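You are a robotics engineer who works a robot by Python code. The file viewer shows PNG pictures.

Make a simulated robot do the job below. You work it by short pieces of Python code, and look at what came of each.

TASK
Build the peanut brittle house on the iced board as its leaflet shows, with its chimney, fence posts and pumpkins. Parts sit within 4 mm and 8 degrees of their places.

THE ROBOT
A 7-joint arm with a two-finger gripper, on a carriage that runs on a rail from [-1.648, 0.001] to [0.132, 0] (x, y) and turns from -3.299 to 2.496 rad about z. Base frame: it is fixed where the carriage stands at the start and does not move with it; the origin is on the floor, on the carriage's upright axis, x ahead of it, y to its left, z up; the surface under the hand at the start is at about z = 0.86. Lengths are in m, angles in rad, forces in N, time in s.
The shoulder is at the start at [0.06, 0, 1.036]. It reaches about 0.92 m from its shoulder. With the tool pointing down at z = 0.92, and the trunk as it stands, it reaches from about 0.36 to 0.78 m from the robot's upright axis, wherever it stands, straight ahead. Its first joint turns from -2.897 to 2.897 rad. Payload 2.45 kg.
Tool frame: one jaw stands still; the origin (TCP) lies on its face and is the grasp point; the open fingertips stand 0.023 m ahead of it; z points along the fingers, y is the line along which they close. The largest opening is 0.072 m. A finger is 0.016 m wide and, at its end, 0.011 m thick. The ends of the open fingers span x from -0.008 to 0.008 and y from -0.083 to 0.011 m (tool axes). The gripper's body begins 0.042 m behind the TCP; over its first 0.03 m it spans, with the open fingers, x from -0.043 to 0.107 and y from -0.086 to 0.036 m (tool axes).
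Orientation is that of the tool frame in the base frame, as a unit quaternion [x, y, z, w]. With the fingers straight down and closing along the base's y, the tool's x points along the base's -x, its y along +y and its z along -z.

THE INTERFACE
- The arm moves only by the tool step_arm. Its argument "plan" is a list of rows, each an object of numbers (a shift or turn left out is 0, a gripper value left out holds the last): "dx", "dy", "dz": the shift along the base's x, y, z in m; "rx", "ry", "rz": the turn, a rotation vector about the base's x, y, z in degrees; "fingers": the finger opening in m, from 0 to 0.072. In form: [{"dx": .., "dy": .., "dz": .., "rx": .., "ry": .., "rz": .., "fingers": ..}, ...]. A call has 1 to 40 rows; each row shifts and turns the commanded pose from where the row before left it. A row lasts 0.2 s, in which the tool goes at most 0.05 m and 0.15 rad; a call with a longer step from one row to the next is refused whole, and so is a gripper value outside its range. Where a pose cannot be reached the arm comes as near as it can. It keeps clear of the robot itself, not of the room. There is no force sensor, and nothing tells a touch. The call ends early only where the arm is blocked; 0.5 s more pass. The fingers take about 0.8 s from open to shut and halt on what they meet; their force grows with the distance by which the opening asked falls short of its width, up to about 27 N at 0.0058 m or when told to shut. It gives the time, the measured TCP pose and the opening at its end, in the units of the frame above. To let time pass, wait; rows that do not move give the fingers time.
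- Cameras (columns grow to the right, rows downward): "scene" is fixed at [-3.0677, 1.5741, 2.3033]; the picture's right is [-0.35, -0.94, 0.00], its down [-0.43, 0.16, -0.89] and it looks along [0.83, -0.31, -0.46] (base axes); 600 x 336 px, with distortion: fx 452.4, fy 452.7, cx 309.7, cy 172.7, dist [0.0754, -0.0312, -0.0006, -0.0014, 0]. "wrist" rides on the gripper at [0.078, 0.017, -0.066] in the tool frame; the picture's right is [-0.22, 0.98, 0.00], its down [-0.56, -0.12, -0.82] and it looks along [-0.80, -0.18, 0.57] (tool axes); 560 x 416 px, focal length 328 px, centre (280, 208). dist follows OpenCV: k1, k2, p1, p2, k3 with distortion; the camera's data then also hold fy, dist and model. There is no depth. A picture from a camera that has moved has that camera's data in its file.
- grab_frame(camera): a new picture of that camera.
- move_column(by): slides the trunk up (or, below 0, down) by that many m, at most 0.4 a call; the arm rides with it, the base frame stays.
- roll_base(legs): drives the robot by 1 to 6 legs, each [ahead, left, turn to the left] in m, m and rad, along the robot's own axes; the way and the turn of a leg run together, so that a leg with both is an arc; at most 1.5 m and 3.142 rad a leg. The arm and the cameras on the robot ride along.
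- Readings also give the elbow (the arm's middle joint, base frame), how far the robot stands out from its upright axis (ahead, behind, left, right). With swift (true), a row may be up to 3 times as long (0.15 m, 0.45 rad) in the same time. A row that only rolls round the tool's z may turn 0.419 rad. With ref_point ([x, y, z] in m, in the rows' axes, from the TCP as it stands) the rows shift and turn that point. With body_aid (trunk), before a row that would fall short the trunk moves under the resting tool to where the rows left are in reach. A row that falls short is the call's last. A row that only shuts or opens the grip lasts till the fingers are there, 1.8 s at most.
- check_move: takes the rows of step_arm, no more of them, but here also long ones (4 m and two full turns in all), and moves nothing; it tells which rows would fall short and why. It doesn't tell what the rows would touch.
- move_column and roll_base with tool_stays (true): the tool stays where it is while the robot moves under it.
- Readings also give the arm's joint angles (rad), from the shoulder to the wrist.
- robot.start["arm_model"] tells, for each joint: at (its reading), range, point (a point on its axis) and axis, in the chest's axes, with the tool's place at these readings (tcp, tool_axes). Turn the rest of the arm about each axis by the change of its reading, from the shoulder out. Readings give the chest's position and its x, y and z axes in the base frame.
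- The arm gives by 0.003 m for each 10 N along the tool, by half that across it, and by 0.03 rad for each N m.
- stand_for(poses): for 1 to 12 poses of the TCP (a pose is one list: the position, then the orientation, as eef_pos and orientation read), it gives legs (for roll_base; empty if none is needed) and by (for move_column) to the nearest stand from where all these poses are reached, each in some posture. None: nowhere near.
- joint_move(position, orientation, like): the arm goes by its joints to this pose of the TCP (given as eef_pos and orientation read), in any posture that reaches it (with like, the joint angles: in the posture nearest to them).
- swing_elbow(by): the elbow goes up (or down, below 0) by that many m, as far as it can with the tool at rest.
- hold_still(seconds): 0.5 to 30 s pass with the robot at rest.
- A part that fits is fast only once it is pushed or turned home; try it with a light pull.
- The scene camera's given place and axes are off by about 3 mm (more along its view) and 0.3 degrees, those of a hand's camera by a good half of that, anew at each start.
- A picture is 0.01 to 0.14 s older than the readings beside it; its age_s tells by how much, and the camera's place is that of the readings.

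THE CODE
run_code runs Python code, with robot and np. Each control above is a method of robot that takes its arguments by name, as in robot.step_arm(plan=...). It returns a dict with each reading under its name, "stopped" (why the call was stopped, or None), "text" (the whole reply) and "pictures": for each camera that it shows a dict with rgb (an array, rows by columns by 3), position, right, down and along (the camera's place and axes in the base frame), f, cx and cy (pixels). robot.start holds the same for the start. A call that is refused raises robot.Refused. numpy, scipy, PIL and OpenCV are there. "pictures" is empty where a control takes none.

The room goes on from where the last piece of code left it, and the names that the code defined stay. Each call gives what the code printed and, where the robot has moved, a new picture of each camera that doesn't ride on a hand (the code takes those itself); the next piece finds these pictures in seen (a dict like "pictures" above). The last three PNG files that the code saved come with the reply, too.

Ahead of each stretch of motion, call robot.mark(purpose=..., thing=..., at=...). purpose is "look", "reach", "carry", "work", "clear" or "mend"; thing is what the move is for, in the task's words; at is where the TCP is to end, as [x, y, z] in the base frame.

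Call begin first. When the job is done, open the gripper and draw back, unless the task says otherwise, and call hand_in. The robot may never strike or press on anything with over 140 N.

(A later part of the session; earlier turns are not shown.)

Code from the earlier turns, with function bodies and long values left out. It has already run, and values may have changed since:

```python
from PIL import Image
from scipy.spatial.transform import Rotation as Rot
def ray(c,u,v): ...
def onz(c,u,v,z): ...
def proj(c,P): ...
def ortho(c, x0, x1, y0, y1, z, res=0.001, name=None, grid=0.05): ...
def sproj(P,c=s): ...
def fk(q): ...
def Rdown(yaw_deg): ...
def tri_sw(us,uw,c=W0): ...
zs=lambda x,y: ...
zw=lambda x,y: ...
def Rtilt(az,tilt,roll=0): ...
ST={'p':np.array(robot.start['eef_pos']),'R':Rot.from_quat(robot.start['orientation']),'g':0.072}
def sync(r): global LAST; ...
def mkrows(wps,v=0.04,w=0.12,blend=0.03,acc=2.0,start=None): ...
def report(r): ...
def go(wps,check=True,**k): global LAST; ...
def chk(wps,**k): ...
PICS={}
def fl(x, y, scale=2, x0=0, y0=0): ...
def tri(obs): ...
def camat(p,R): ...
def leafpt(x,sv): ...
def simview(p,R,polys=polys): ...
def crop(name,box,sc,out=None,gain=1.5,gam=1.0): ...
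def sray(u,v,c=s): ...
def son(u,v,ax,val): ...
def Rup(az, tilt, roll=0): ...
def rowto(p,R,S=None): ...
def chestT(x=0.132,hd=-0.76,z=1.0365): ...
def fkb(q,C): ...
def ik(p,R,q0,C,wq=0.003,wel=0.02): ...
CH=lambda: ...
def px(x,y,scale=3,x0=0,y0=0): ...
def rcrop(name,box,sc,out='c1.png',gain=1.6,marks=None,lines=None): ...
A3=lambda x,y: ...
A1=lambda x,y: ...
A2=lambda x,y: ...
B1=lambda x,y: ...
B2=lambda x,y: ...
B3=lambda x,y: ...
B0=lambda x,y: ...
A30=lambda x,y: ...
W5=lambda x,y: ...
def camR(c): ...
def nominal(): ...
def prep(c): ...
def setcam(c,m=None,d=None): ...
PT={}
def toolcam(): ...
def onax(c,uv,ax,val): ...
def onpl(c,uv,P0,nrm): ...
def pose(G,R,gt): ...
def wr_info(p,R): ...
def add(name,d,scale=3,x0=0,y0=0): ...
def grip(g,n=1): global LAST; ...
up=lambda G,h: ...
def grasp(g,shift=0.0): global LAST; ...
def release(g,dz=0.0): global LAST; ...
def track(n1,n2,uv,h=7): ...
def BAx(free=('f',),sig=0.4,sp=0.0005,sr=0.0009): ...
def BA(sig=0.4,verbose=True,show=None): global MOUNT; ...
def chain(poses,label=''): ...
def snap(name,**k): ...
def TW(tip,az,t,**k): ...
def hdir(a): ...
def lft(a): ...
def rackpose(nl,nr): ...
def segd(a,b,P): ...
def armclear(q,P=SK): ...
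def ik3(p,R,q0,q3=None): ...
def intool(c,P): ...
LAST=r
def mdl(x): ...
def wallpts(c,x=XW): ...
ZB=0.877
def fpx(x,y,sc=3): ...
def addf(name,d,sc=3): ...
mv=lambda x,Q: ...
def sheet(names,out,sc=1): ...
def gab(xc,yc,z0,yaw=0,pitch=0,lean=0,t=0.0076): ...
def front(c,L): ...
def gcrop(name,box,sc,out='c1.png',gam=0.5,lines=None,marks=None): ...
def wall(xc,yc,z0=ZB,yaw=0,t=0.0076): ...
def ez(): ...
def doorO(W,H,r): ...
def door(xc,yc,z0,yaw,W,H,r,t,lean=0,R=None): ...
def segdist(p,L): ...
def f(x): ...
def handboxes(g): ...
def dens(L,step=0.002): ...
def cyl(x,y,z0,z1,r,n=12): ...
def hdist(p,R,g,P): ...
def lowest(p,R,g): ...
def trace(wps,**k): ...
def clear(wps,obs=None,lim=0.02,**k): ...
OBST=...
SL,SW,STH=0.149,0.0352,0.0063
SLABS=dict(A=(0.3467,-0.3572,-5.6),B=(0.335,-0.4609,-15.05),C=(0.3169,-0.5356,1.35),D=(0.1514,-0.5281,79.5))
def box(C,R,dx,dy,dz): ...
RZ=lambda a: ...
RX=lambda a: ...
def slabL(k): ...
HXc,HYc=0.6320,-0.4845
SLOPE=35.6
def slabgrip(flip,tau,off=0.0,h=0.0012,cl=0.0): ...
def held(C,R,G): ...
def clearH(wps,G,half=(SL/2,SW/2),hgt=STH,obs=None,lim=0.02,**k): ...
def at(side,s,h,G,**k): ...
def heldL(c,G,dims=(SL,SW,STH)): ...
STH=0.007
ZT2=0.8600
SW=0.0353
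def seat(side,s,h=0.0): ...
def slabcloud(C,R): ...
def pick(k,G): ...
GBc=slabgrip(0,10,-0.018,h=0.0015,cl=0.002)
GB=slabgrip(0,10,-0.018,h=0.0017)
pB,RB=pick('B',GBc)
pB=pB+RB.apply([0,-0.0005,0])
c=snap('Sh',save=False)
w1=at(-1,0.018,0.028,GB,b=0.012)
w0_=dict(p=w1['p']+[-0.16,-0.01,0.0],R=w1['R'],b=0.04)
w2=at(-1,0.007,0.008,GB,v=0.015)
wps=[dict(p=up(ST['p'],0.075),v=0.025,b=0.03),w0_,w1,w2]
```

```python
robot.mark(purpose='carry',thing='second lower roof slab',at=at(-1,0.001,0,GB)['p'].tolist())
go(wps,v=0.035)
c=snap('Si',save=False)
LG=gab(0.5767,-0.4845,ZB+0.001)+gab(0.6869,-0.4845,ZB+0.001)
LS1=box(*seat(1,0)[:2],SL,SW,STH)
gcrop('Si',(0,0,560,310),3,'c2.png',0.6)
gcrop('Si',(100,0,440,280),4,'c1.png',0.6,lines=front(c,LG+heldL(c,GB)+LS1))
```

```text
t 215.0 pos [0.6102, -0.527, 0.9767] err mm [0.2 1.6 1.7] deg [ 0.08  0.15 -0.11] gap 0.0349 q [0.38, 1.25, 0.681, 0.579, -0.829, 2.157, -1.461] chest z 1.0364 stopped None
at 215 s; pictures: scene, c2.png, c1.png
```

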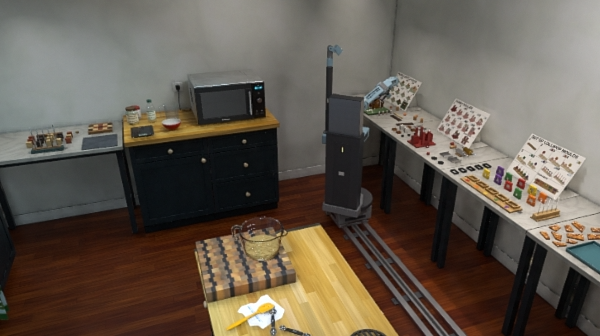

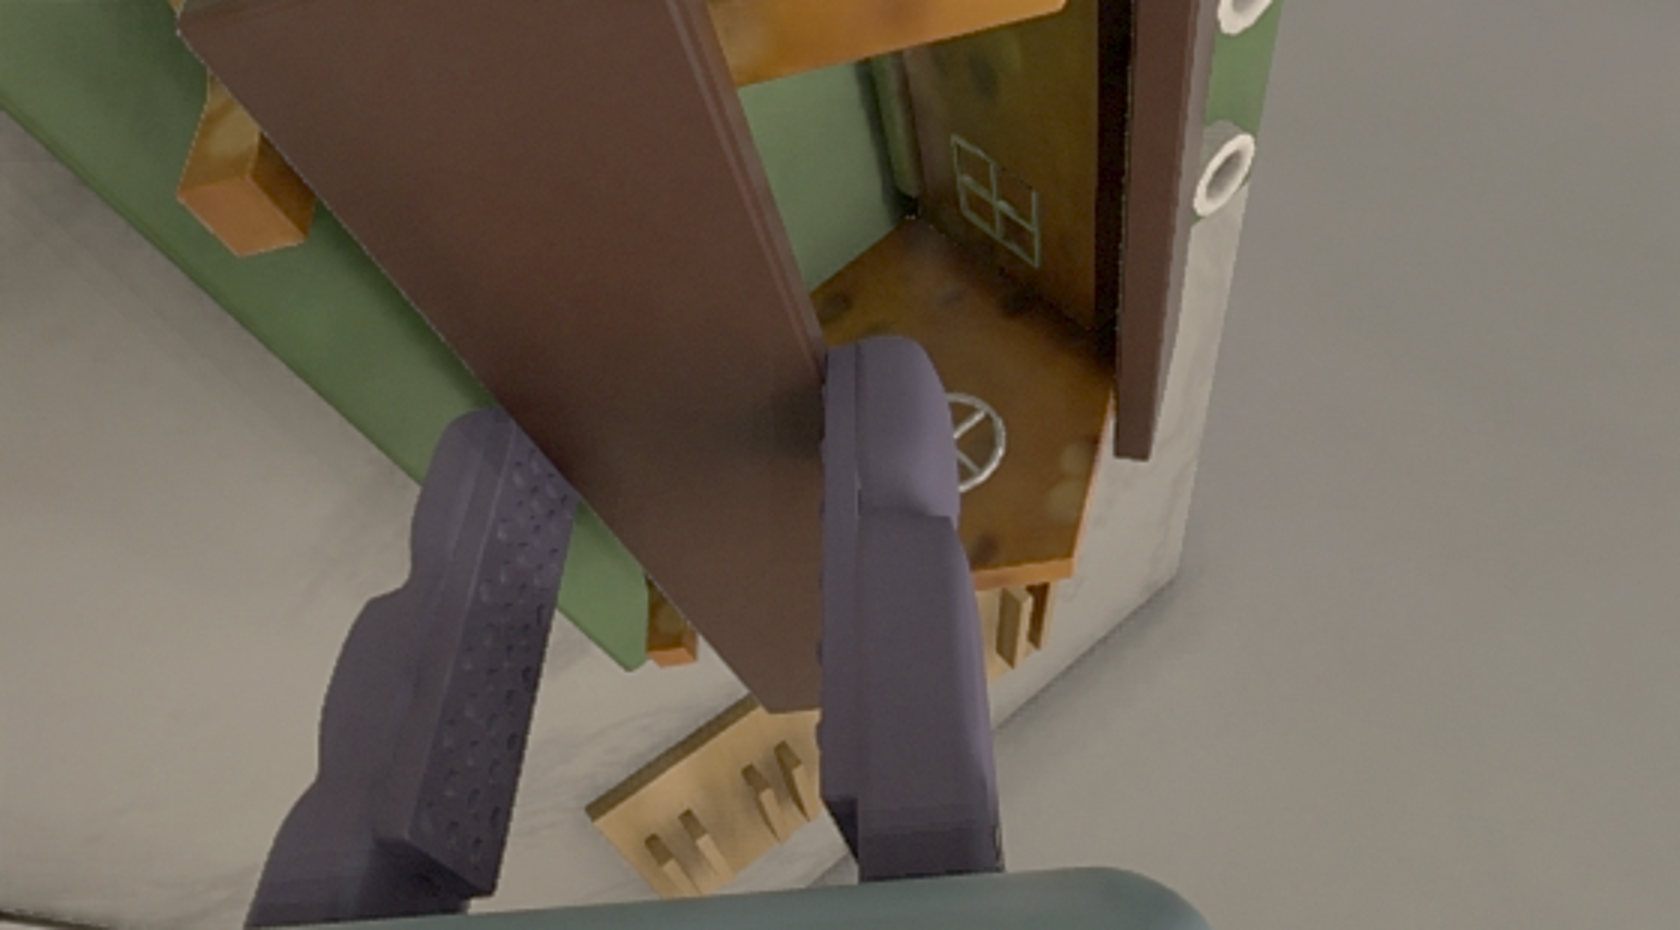

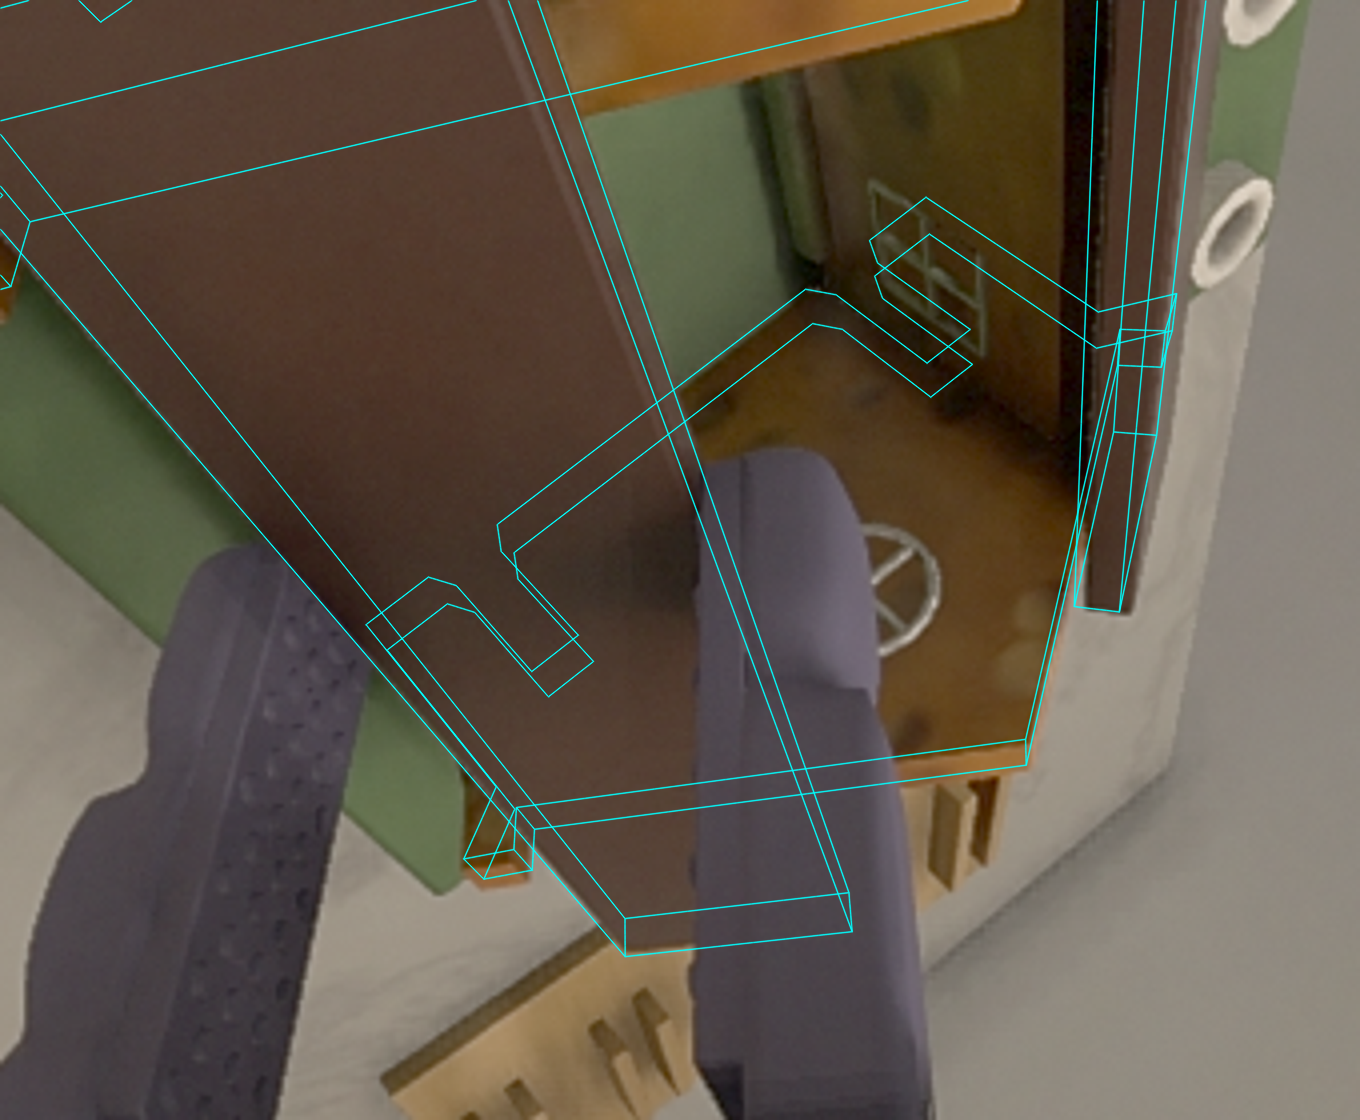

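```python
go([at(-1,0.002,0.0005,GB,v=0.005)])
c=snap('Sj',save=False)
robot.mark(purpose='clear',thing='second lower roof slab',at=at(-1,0.025,0.035,GB)['p'].tolist())
release(0.046)
c=snap('Sk',save=False)
A=gcrop('Sj',(30,0,330,280),3,None,0.6);B=gcrop('Sk',(30,0,330,280),3,None,0.6)
Image.fromarray(np.hstack([A,B])).save('c1.png')
```

```text
t 215.8 pos [0.6107, -0.5275, 0.9676] err mm [0.7 0.8 1.6] deg [-0.18  0.02 -0.05] gap 0.0349 q [0.384, 1.257, 0.682, 0.59, -0.82, 2.129, -1.45] chest z 1.0365 stopped None
t 216.4 pos [0.6118, -0.5273, 0.9665] err mm [1.8 1.  0.5] deg [-0.18  0.02 -0.05] gap 0.0461 q [0.387, 1.255, 0.684, 0.602, -0.813, 2.115, -1.44] chest z 1.0364 stopped None
at 216 s; pictures: scene, c1.png
```

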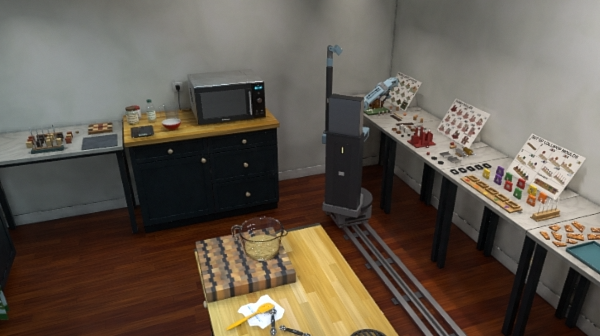

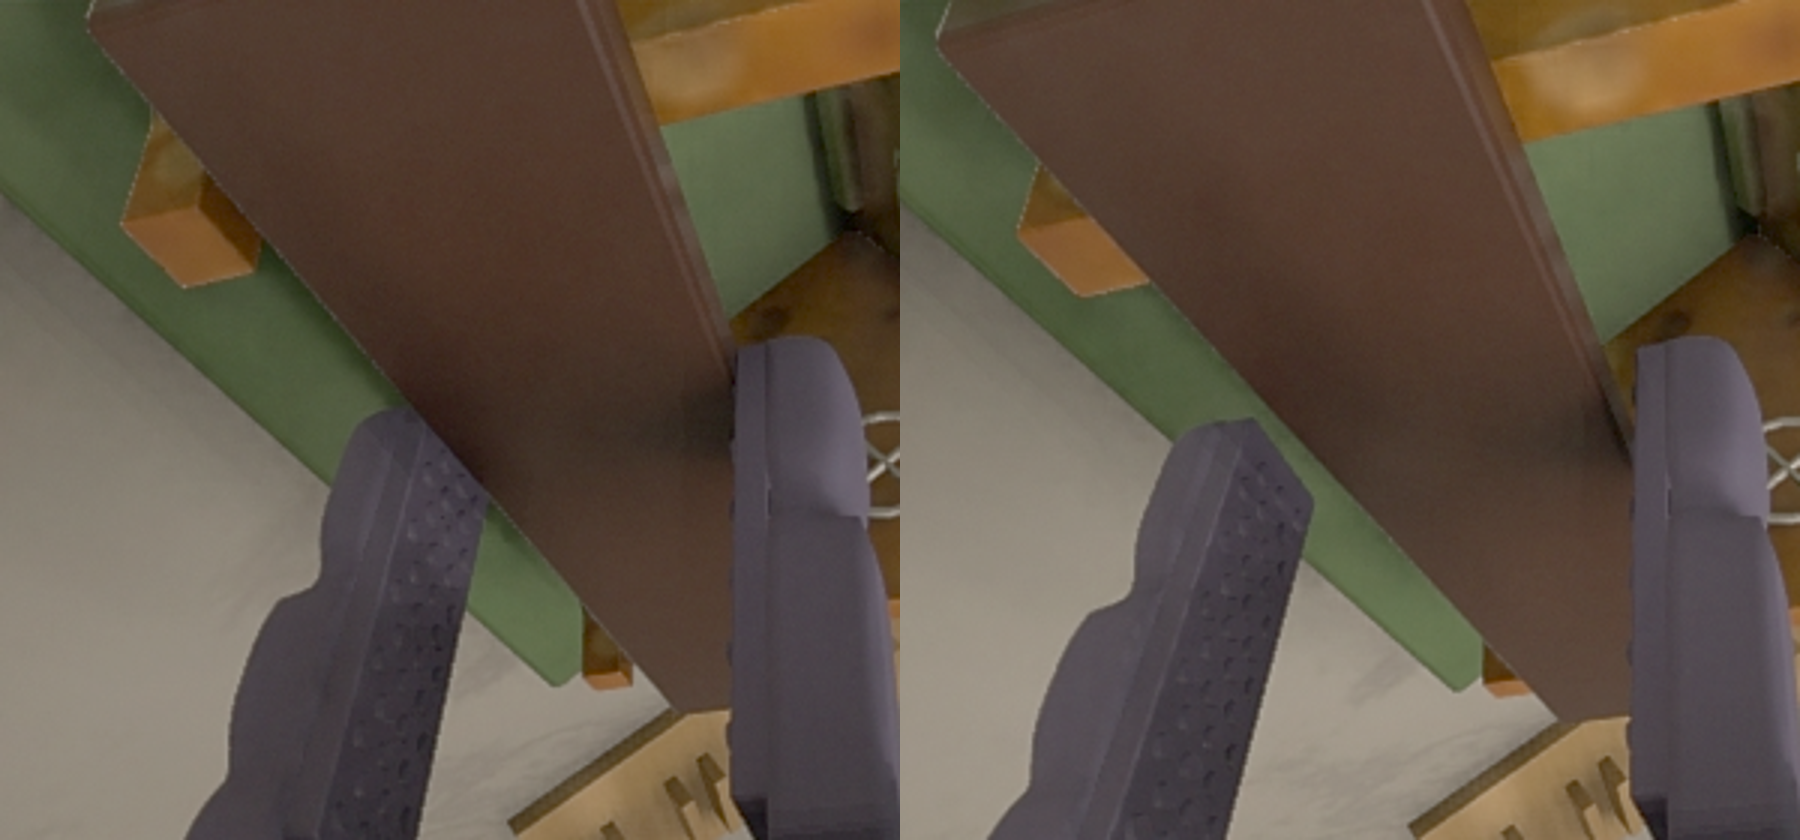

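```python
for n_,x0,pts in [('a1',140,[(158,305),(436,820)]),('w0',130,[(458,764),(647,1110)])]:
    print([onax(PICS[n_],px(*p,6,x0,0),2,0.866) for p in pts])
OBST['slab2']=slabcloud(*seat(-1,-0.001)[:2])
a_,b_=np.array([0.283,-0.5868,0.866]),np.array([0.432,-0.5855,0.866])
OBST['stick']=np.concatenate([np.linspace(a_,b_,40)+[0,0.006*np.cos(t),0.006*np.sin(t)] for t in np.linspace(0,np.pi,7)])
GCc=slabgrip(0,0,h=0.0016,cl=0.002);GC=slabgrip(0,0,h=0.0018)
pC,RC=pick('C',GCc)
w1=at(-1,0.003,0.009,GB,v=0.012,b=0.004);w2=at(-1,0.016,0.032,GB,b=0.015,v=0.025)
wps=[w1,w2,dict(p=w2['p']+[-0.14,-0.005,-0.005],R=Rot.concatenate([w2['R'],RC]).mean(weights=[0.65,0.35]),b=0.05,g=0.043),dict(p=up(pC,0.07),R=RC,b=0.03),dict(p=up(pC,0.035),v=0.025)]
clear(wps);r=chk(wps);print(hdist(pC,RC,0.043,OBST['stick']))
```

```text
[array([ 0.2837, -0.585 ,  0.866 ]), array([ 0.4331, -0.5829,  0.866 ])]
[array([ 0.2846, -0.5856,  0.866 ]), array([ 0.4337, -0.5833,  0.866 ])]
clearance: walls 15.8 mm (fixtip, row 0.0/12); slab2 3.0 mm (fixtip, row 0.0/12) | lowest z 0.8966
12 rows
every row is in reach
(np.float64(0.008938140014961854), 'movtip')
at 216 s; pictures: scene
```

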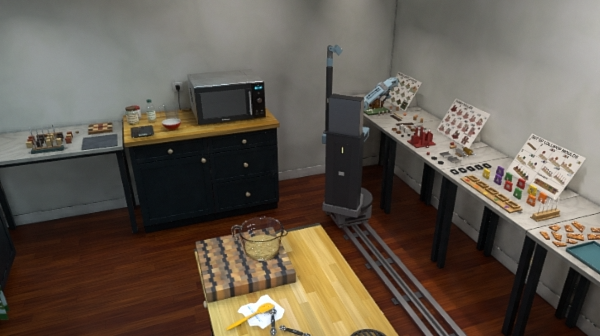

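```python
wps[2]['g']=0.0425
robot.mark(purpose='reach',thing='first upper roof slab',at=pC.tolist())
go(wps)
c=snap('Sl',save=False)
gcrop('Sl',(0,0,560,310),3,'c1.png',0.6,lines=front(c,slabL('C')+[np.array([(0.284,-0.5853,0.872),(0.4334,-0.5831,0.872)])]),marks=[PT['ring3'],PT['K1']])
```

```text
t 219.3 pos [0.3159, -0.5162, 0.9211] err mm [-0.5 -0.2  1.5] deg [ 0.46 -0.11 -0.09] gap 0.0418 q [0.997, 0.744, 0.67, 1.864, -0.878, 0.895, -0.979] chest z 1.0363 stopped None
at 219 s; pictures: scene, c1.png
```

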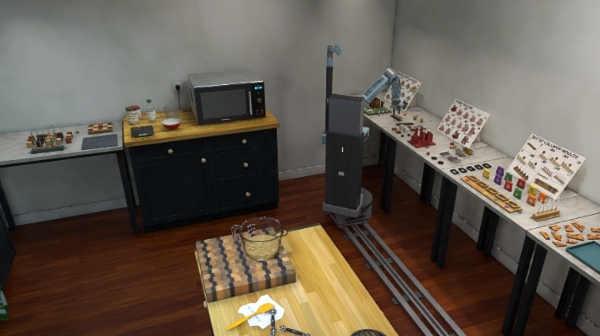

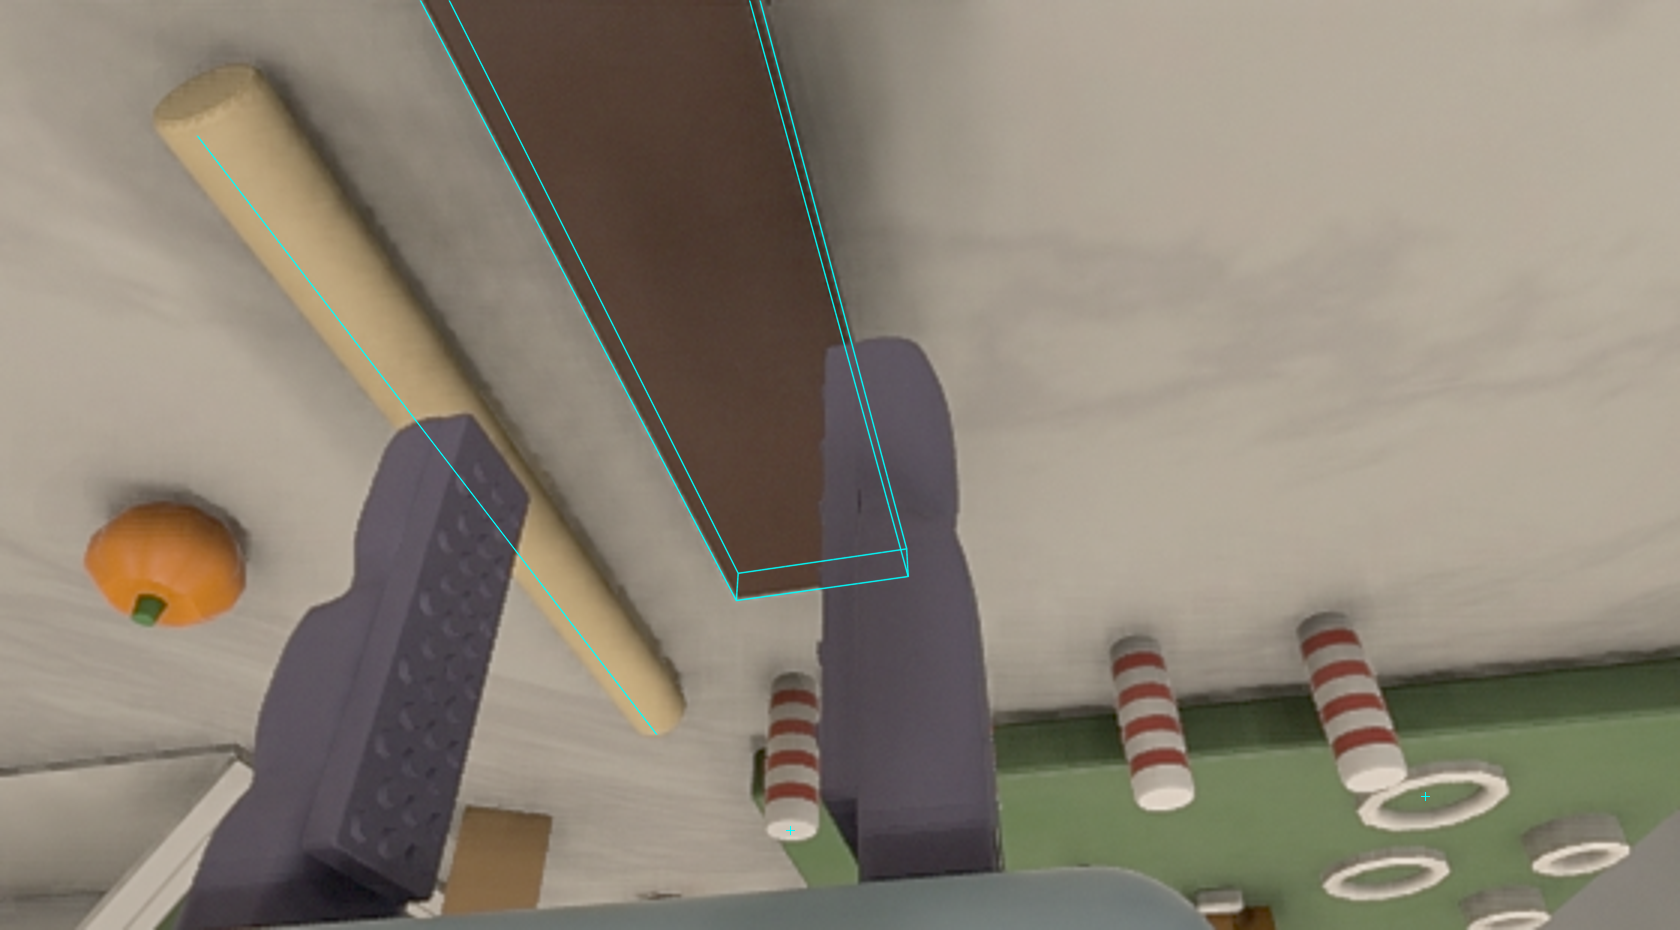

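```python
go([dict(p=pC,v=0.016)])
grasp(0.027,0.002)
c=snap('Sm',save=False)
gcrop('Sm',(100,0,400,280),4,'c1.png',0.6,lines=front(c,heldL(c,GC)))
SU=0.0500
w1=at(1,SU,0.036,GC,b=0.015);w0_=dict(p=w1['p']+[-0.19,-0.01,-0.005],R=Rot.concatenate([w1['R'],ST['R']]).mean(weights=[0.7,0.3]),b=0.05);w2=at(1,SU,0.009,GC,v=0.015)
wps=[dict(p=up(ST['p'],0.08),v=0.025,b=0.035),w0_,w1,w2]
clear(wps);clearH(wps,GC);r=chk(wps,v=0.035)
```

```text
t 220.2 pos [0.3156, -0.5154, 0.8868] err mm [-0.8  0.6  2.2] deg [ 0.11  0.   -0.09] gap 0.0418 q [0.96, 0.796, 0.616, 1.881, -0.913, 0.805, -0.902] chest z 1.0363 stopped None
t 220.8 pos [0.3169, -0.5173, 0.8861] err mm [0.4 0.7 1.5] deg [ 0.    0.   -0.09] gap 0.0352 q [0.958, 0.799, 0.616, 1.874, -0.913, 0.81, -0.909] chest z 1.0363 stopped None
clearance: skewer 19.6 mm (movtip, row 9.7/15); slab1 4.4 mm (fixtip, row 15.0/15) | lowest z 0.8616
held part clearance: gables 9.9 mm (row 15.0/15); skewer 10.1 mm (row 7.7/15); slab1 14.9 mm (row 15.0/15)
16 rows
every row is in reach
at 221 s; pictures: scene, c1.png
```

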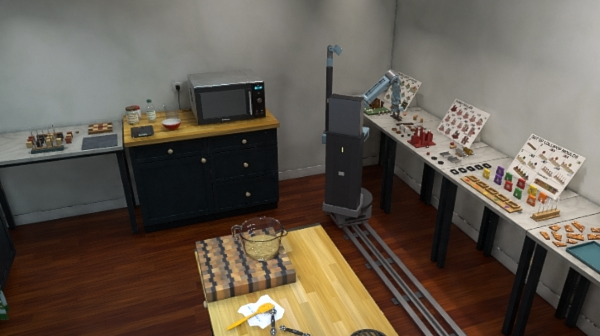

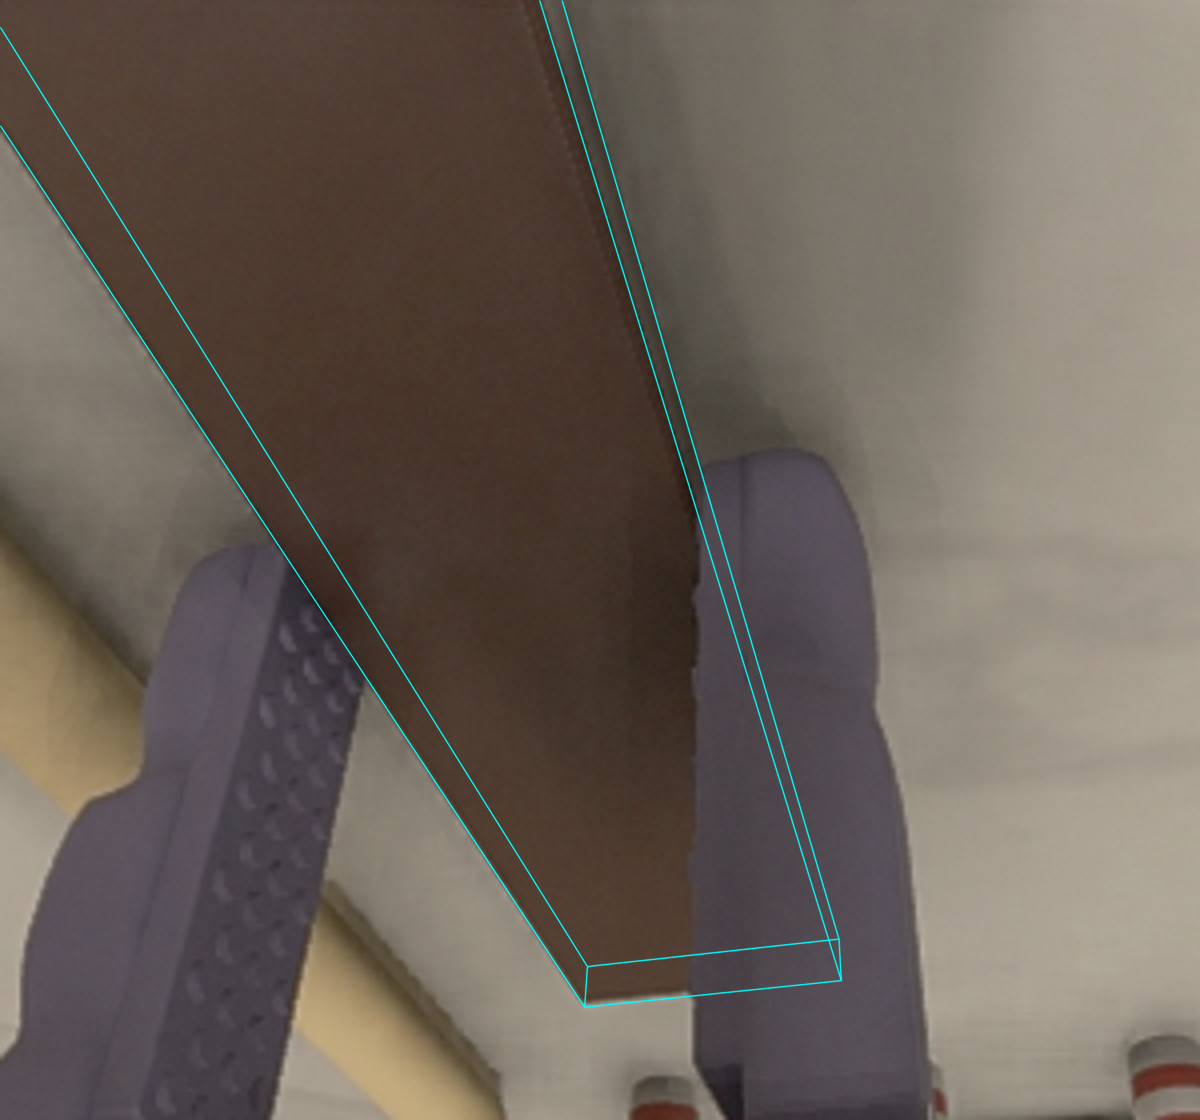

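```python
w0_['p']=w1['p']+[-0.19,0.005,0.008]
wps=[dict(p=up(ST['p'],0.085),v=0.025,b=0.04),w0_,w1,w2]
clear(wps);clearH(wps,GC,lim=0.03)
robot.mark(purpose='carry',thing='first upper roof slab',at=at(1,SU,0,GC)['p'].tolist())
go(wps,v=0.035)
c=snap('Sn',save=False)
gcrop('Sn',(0,0,560,310),3,'c2.png',0.6)
gcrop('Sn',(100,0,440,280),4,'c1.png',0.6,lines=front(c,LG[9:]+heldL(c,GC)+LS1))
```

```text
clearance: slab1 4.4 mm (fixtip, row 15.0/15) | lowest z 0.8616
held part clearance: gables 9.9 mm (row 15.0/15); skewer 24.3 mm (row 7.7/15); slab1 14.9 mm (row 15.0/15); stick 26.8 mm (row 0.0/15)
t 224.7 pos [0.632, -0.4451, 0.9815] err mm [0.  1.5 2. ] deg [ 0.22 -0.07 -0.22] gap 0.0267 q [0.089, 0.723, 0.398, 1.648, -1.454, 0.981, 0.028] chest z 1.0365 stopped None
at 225 s; pictures: scene, c2.png, c1.png
```

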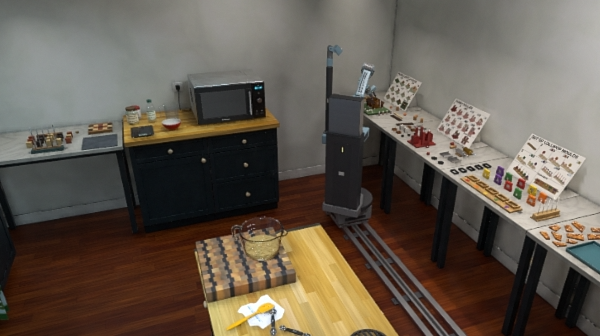

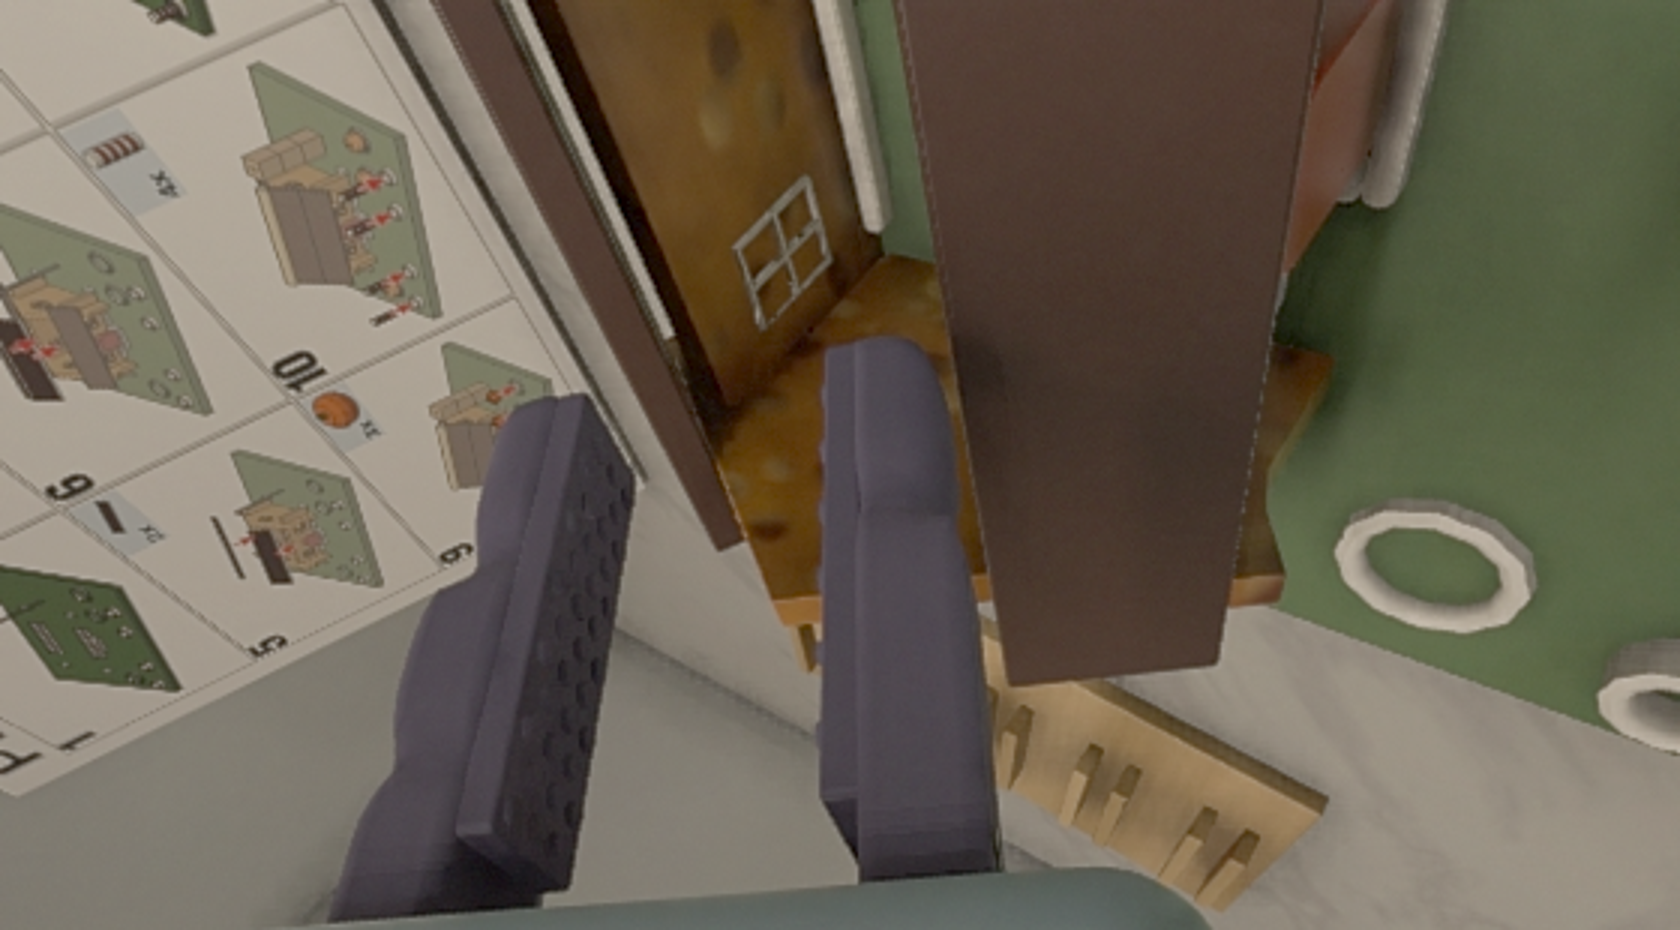

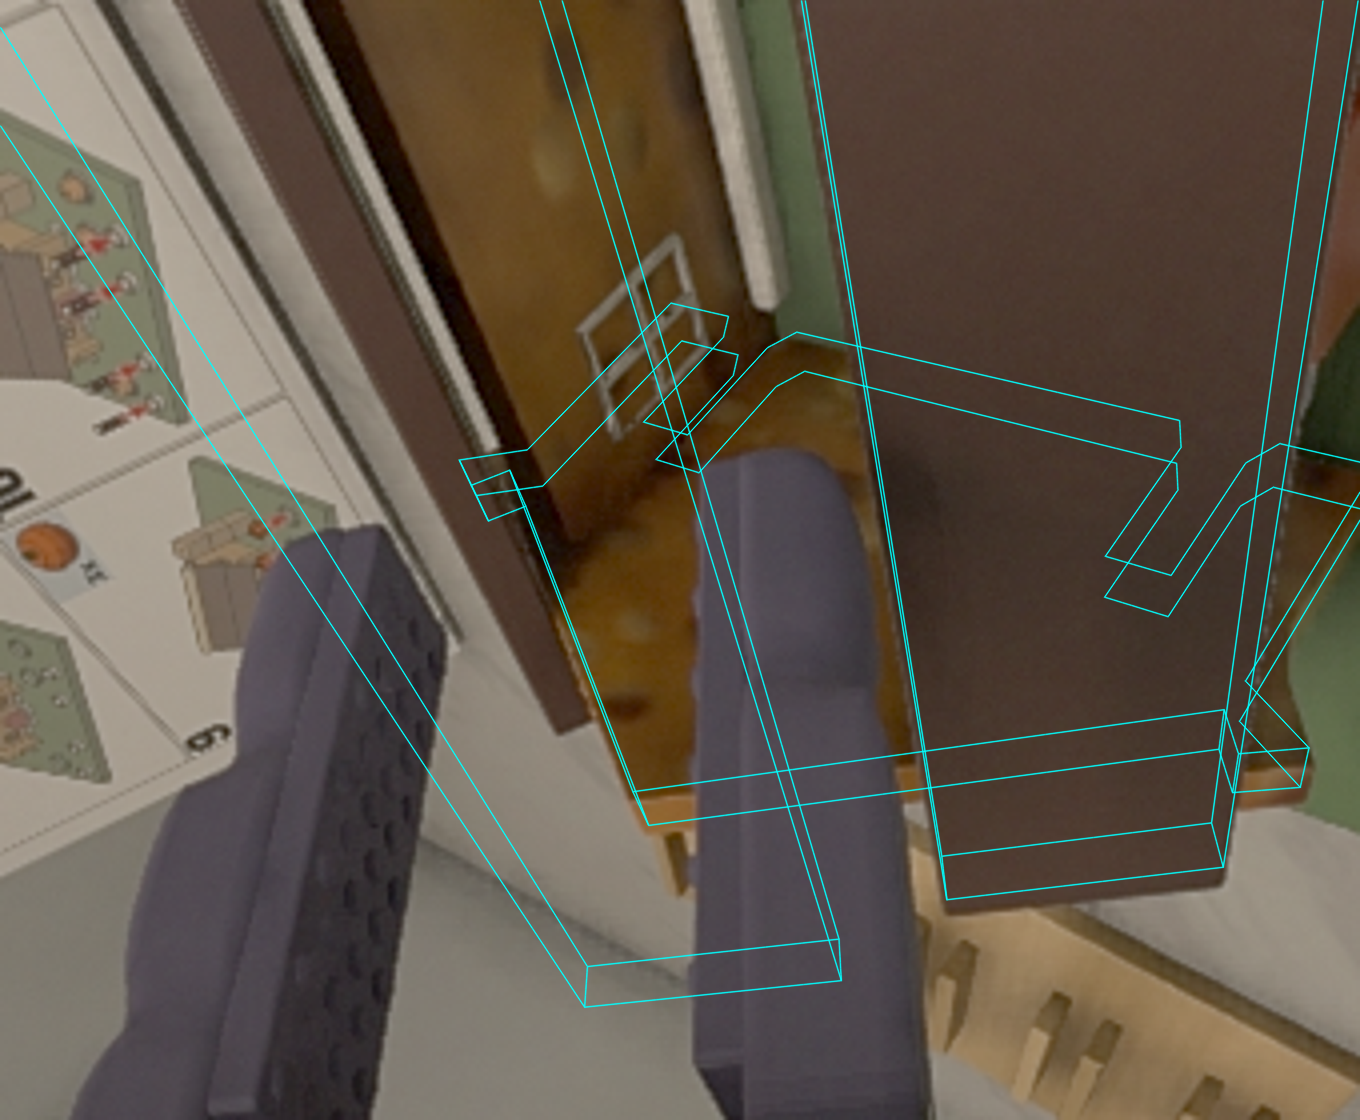

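```python
im=seen['scene']['rgb']
Image.fromarray(im).crop((355,70,445,140)).resize((1440,1120),Image.BICUBIC).save('c1.png')
Image.fromarray(robot.start['pictures']['scene']['rgb']).crop((355,70,445,140)).resize((1440,1120),Image.BICUBIC).save('c2.png')
gcrop('Sn',(0,0,560,416),2,'c3.png',0.6)
print(LAST['text'])
```

```text
t: 224.7
eef_pos: [0.632, -0.4451, 0.9815]
orientation: [0.002, 0.953, -0.304, 0.0]
finger_gap: 0.0267
joint angles: [0.089, 0.723, 0.398, 1.648, -1.454, 0.981, 0.028]
elbow: [0.3821, -0.251, 1.3164]
joints allow a turn about the tool's z of: [2.967, -2.967]
trunk travel left (down, up): [-0.52, 0.07]
robot x, y, heading: [0.1299, -0.0024, -0.747]
stands out: [0.714, 1.538, 0.234, 1.443]
chest position: [0.1286, 0.0, 1.0365]
chest axes: [[0.7318, -0.6815, 0.0001], [0.6815, 0.7318, 0.0], [-0.0001, 0.0001, 1.0]]
at 225 s; pictures: c1.png, c2.png, c3.png
```

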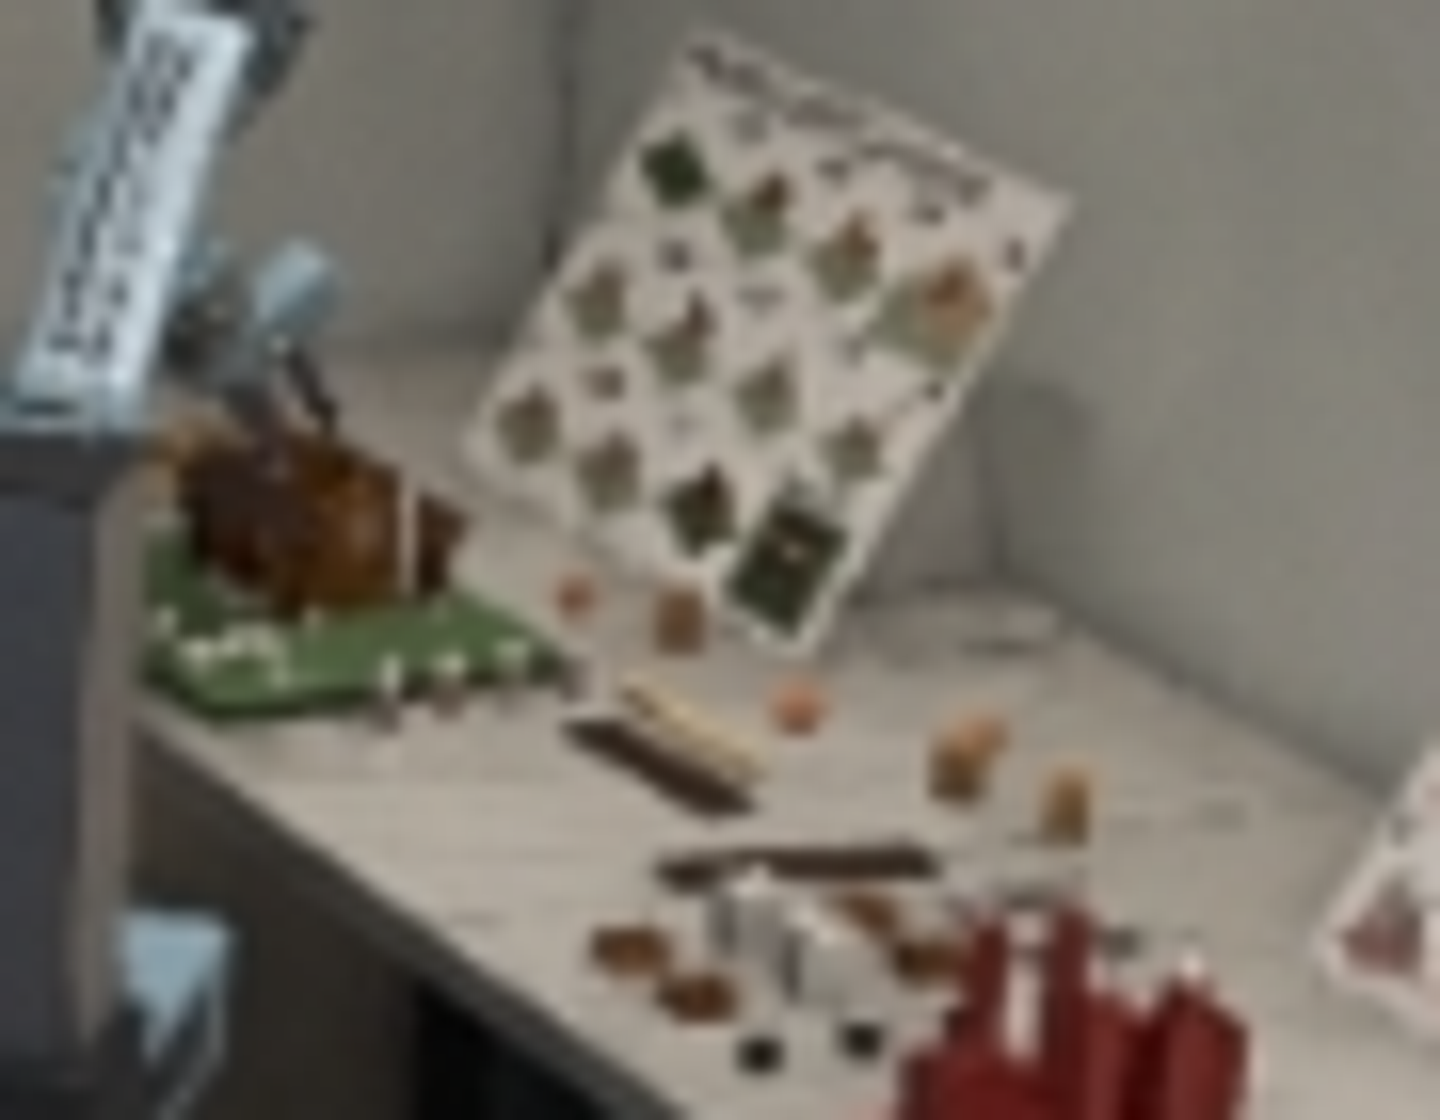

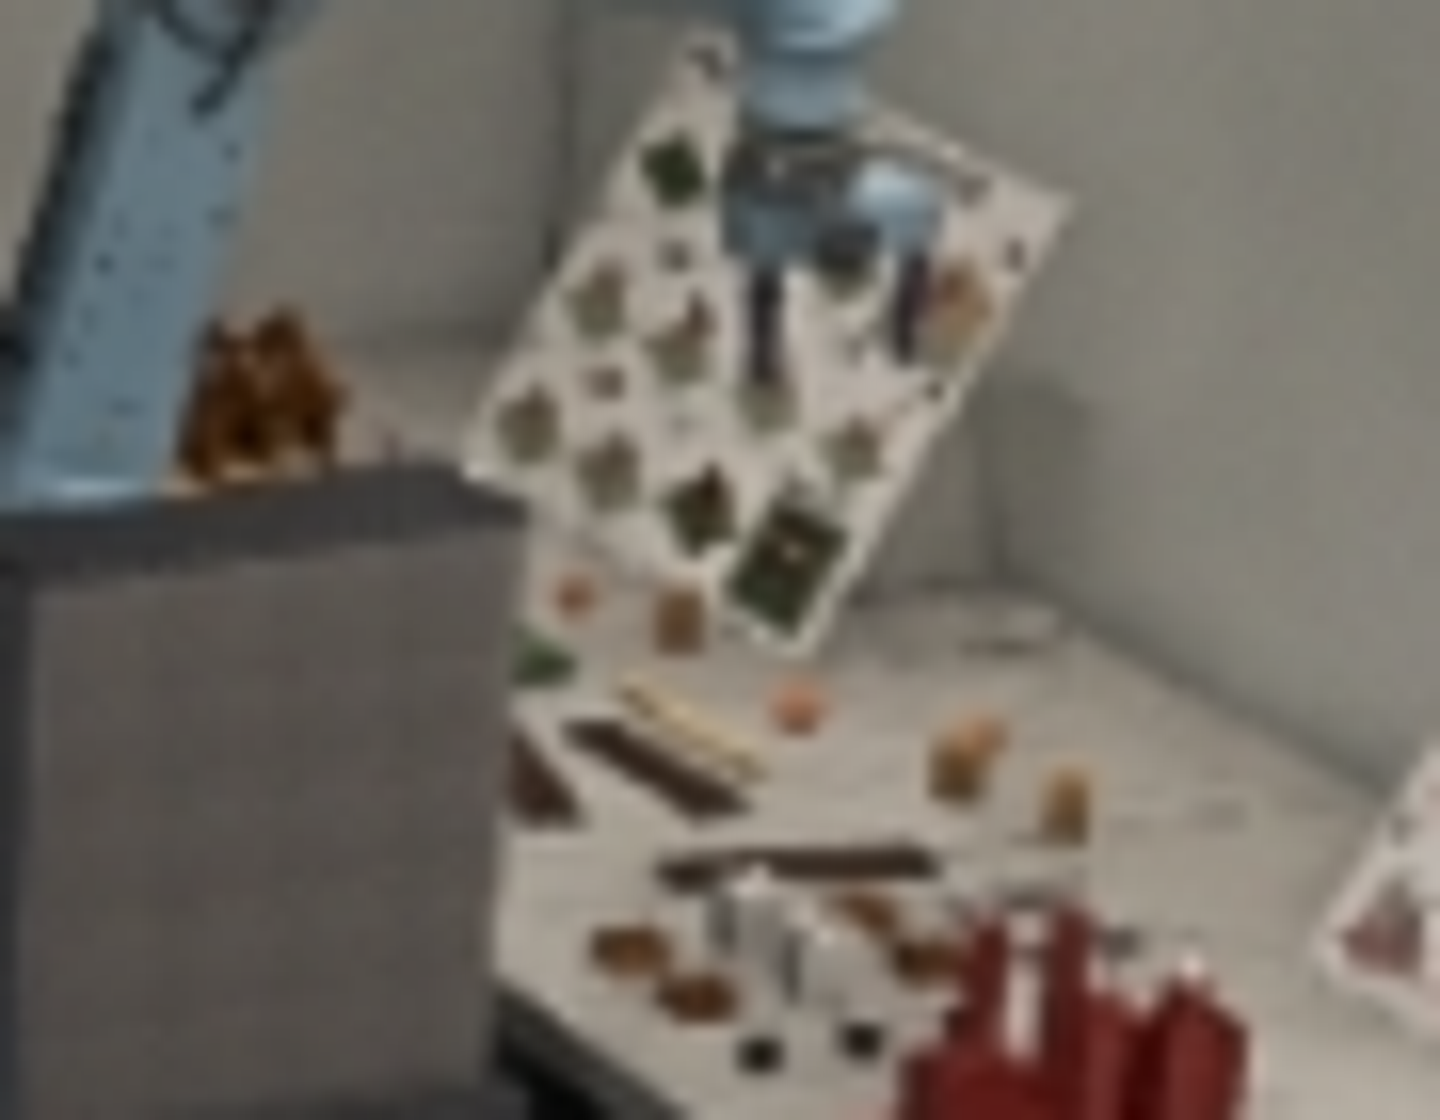

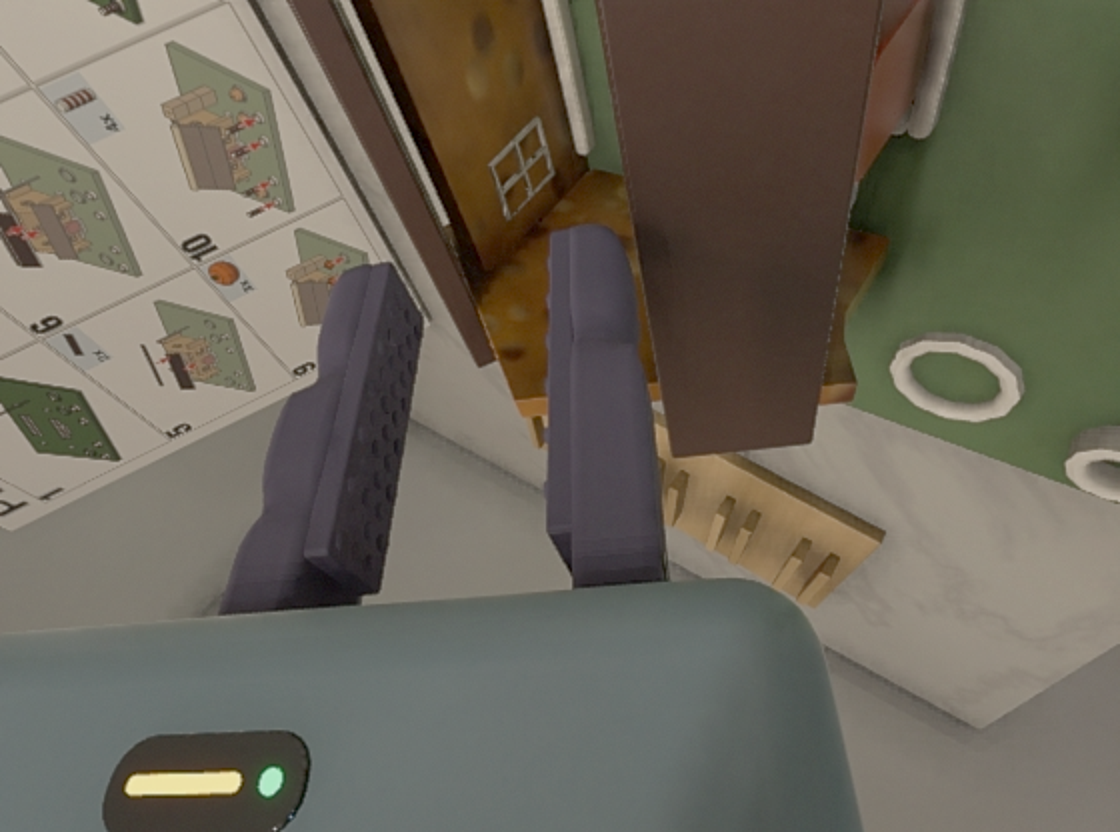

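```python
GCc=slabgrip(0,0,h=0.0006,cl=0.002);pC,RC=pick('C',GCc)
wps=[dict(w1,v=0.025),dict(w0_,g=0.0435),dict(p=up(pC,0.085),R=RC,b=0.035),dict(p=up(pC,0.036),v=0.025)]
clear(wps)
robot.mark(purpose='mend',thing='first upper roof slab',at=pC.tolist())
go(wps)
c=snap('So',save=False)
gcrop('So',(0,0,560,310),3,'c1.png',0.6,lines=front(c,slabL('C')+[np.array([(0.284,-0.5853,0.872),(0.4334,-0.5831,0.872)])]),marks=[PT['ring3'],PT['K1']])
```

```text
clearance: slab1 4.4 mm (fixtip, row 0.0/13) | lowest z 0.8966
t 227.8 pos [0.3167, -0.5155, 0.9195] err mm [ 0.3  0.5 -0.1] deg [ 0.    0.   -0.09] gap 0.0426 q [0.991, 0.742, 0.661, 1.869, -0.88, 0.881, -0.97] chest z 1.0372 stopped None
at 228 s; pictures: scene, c1.png
```

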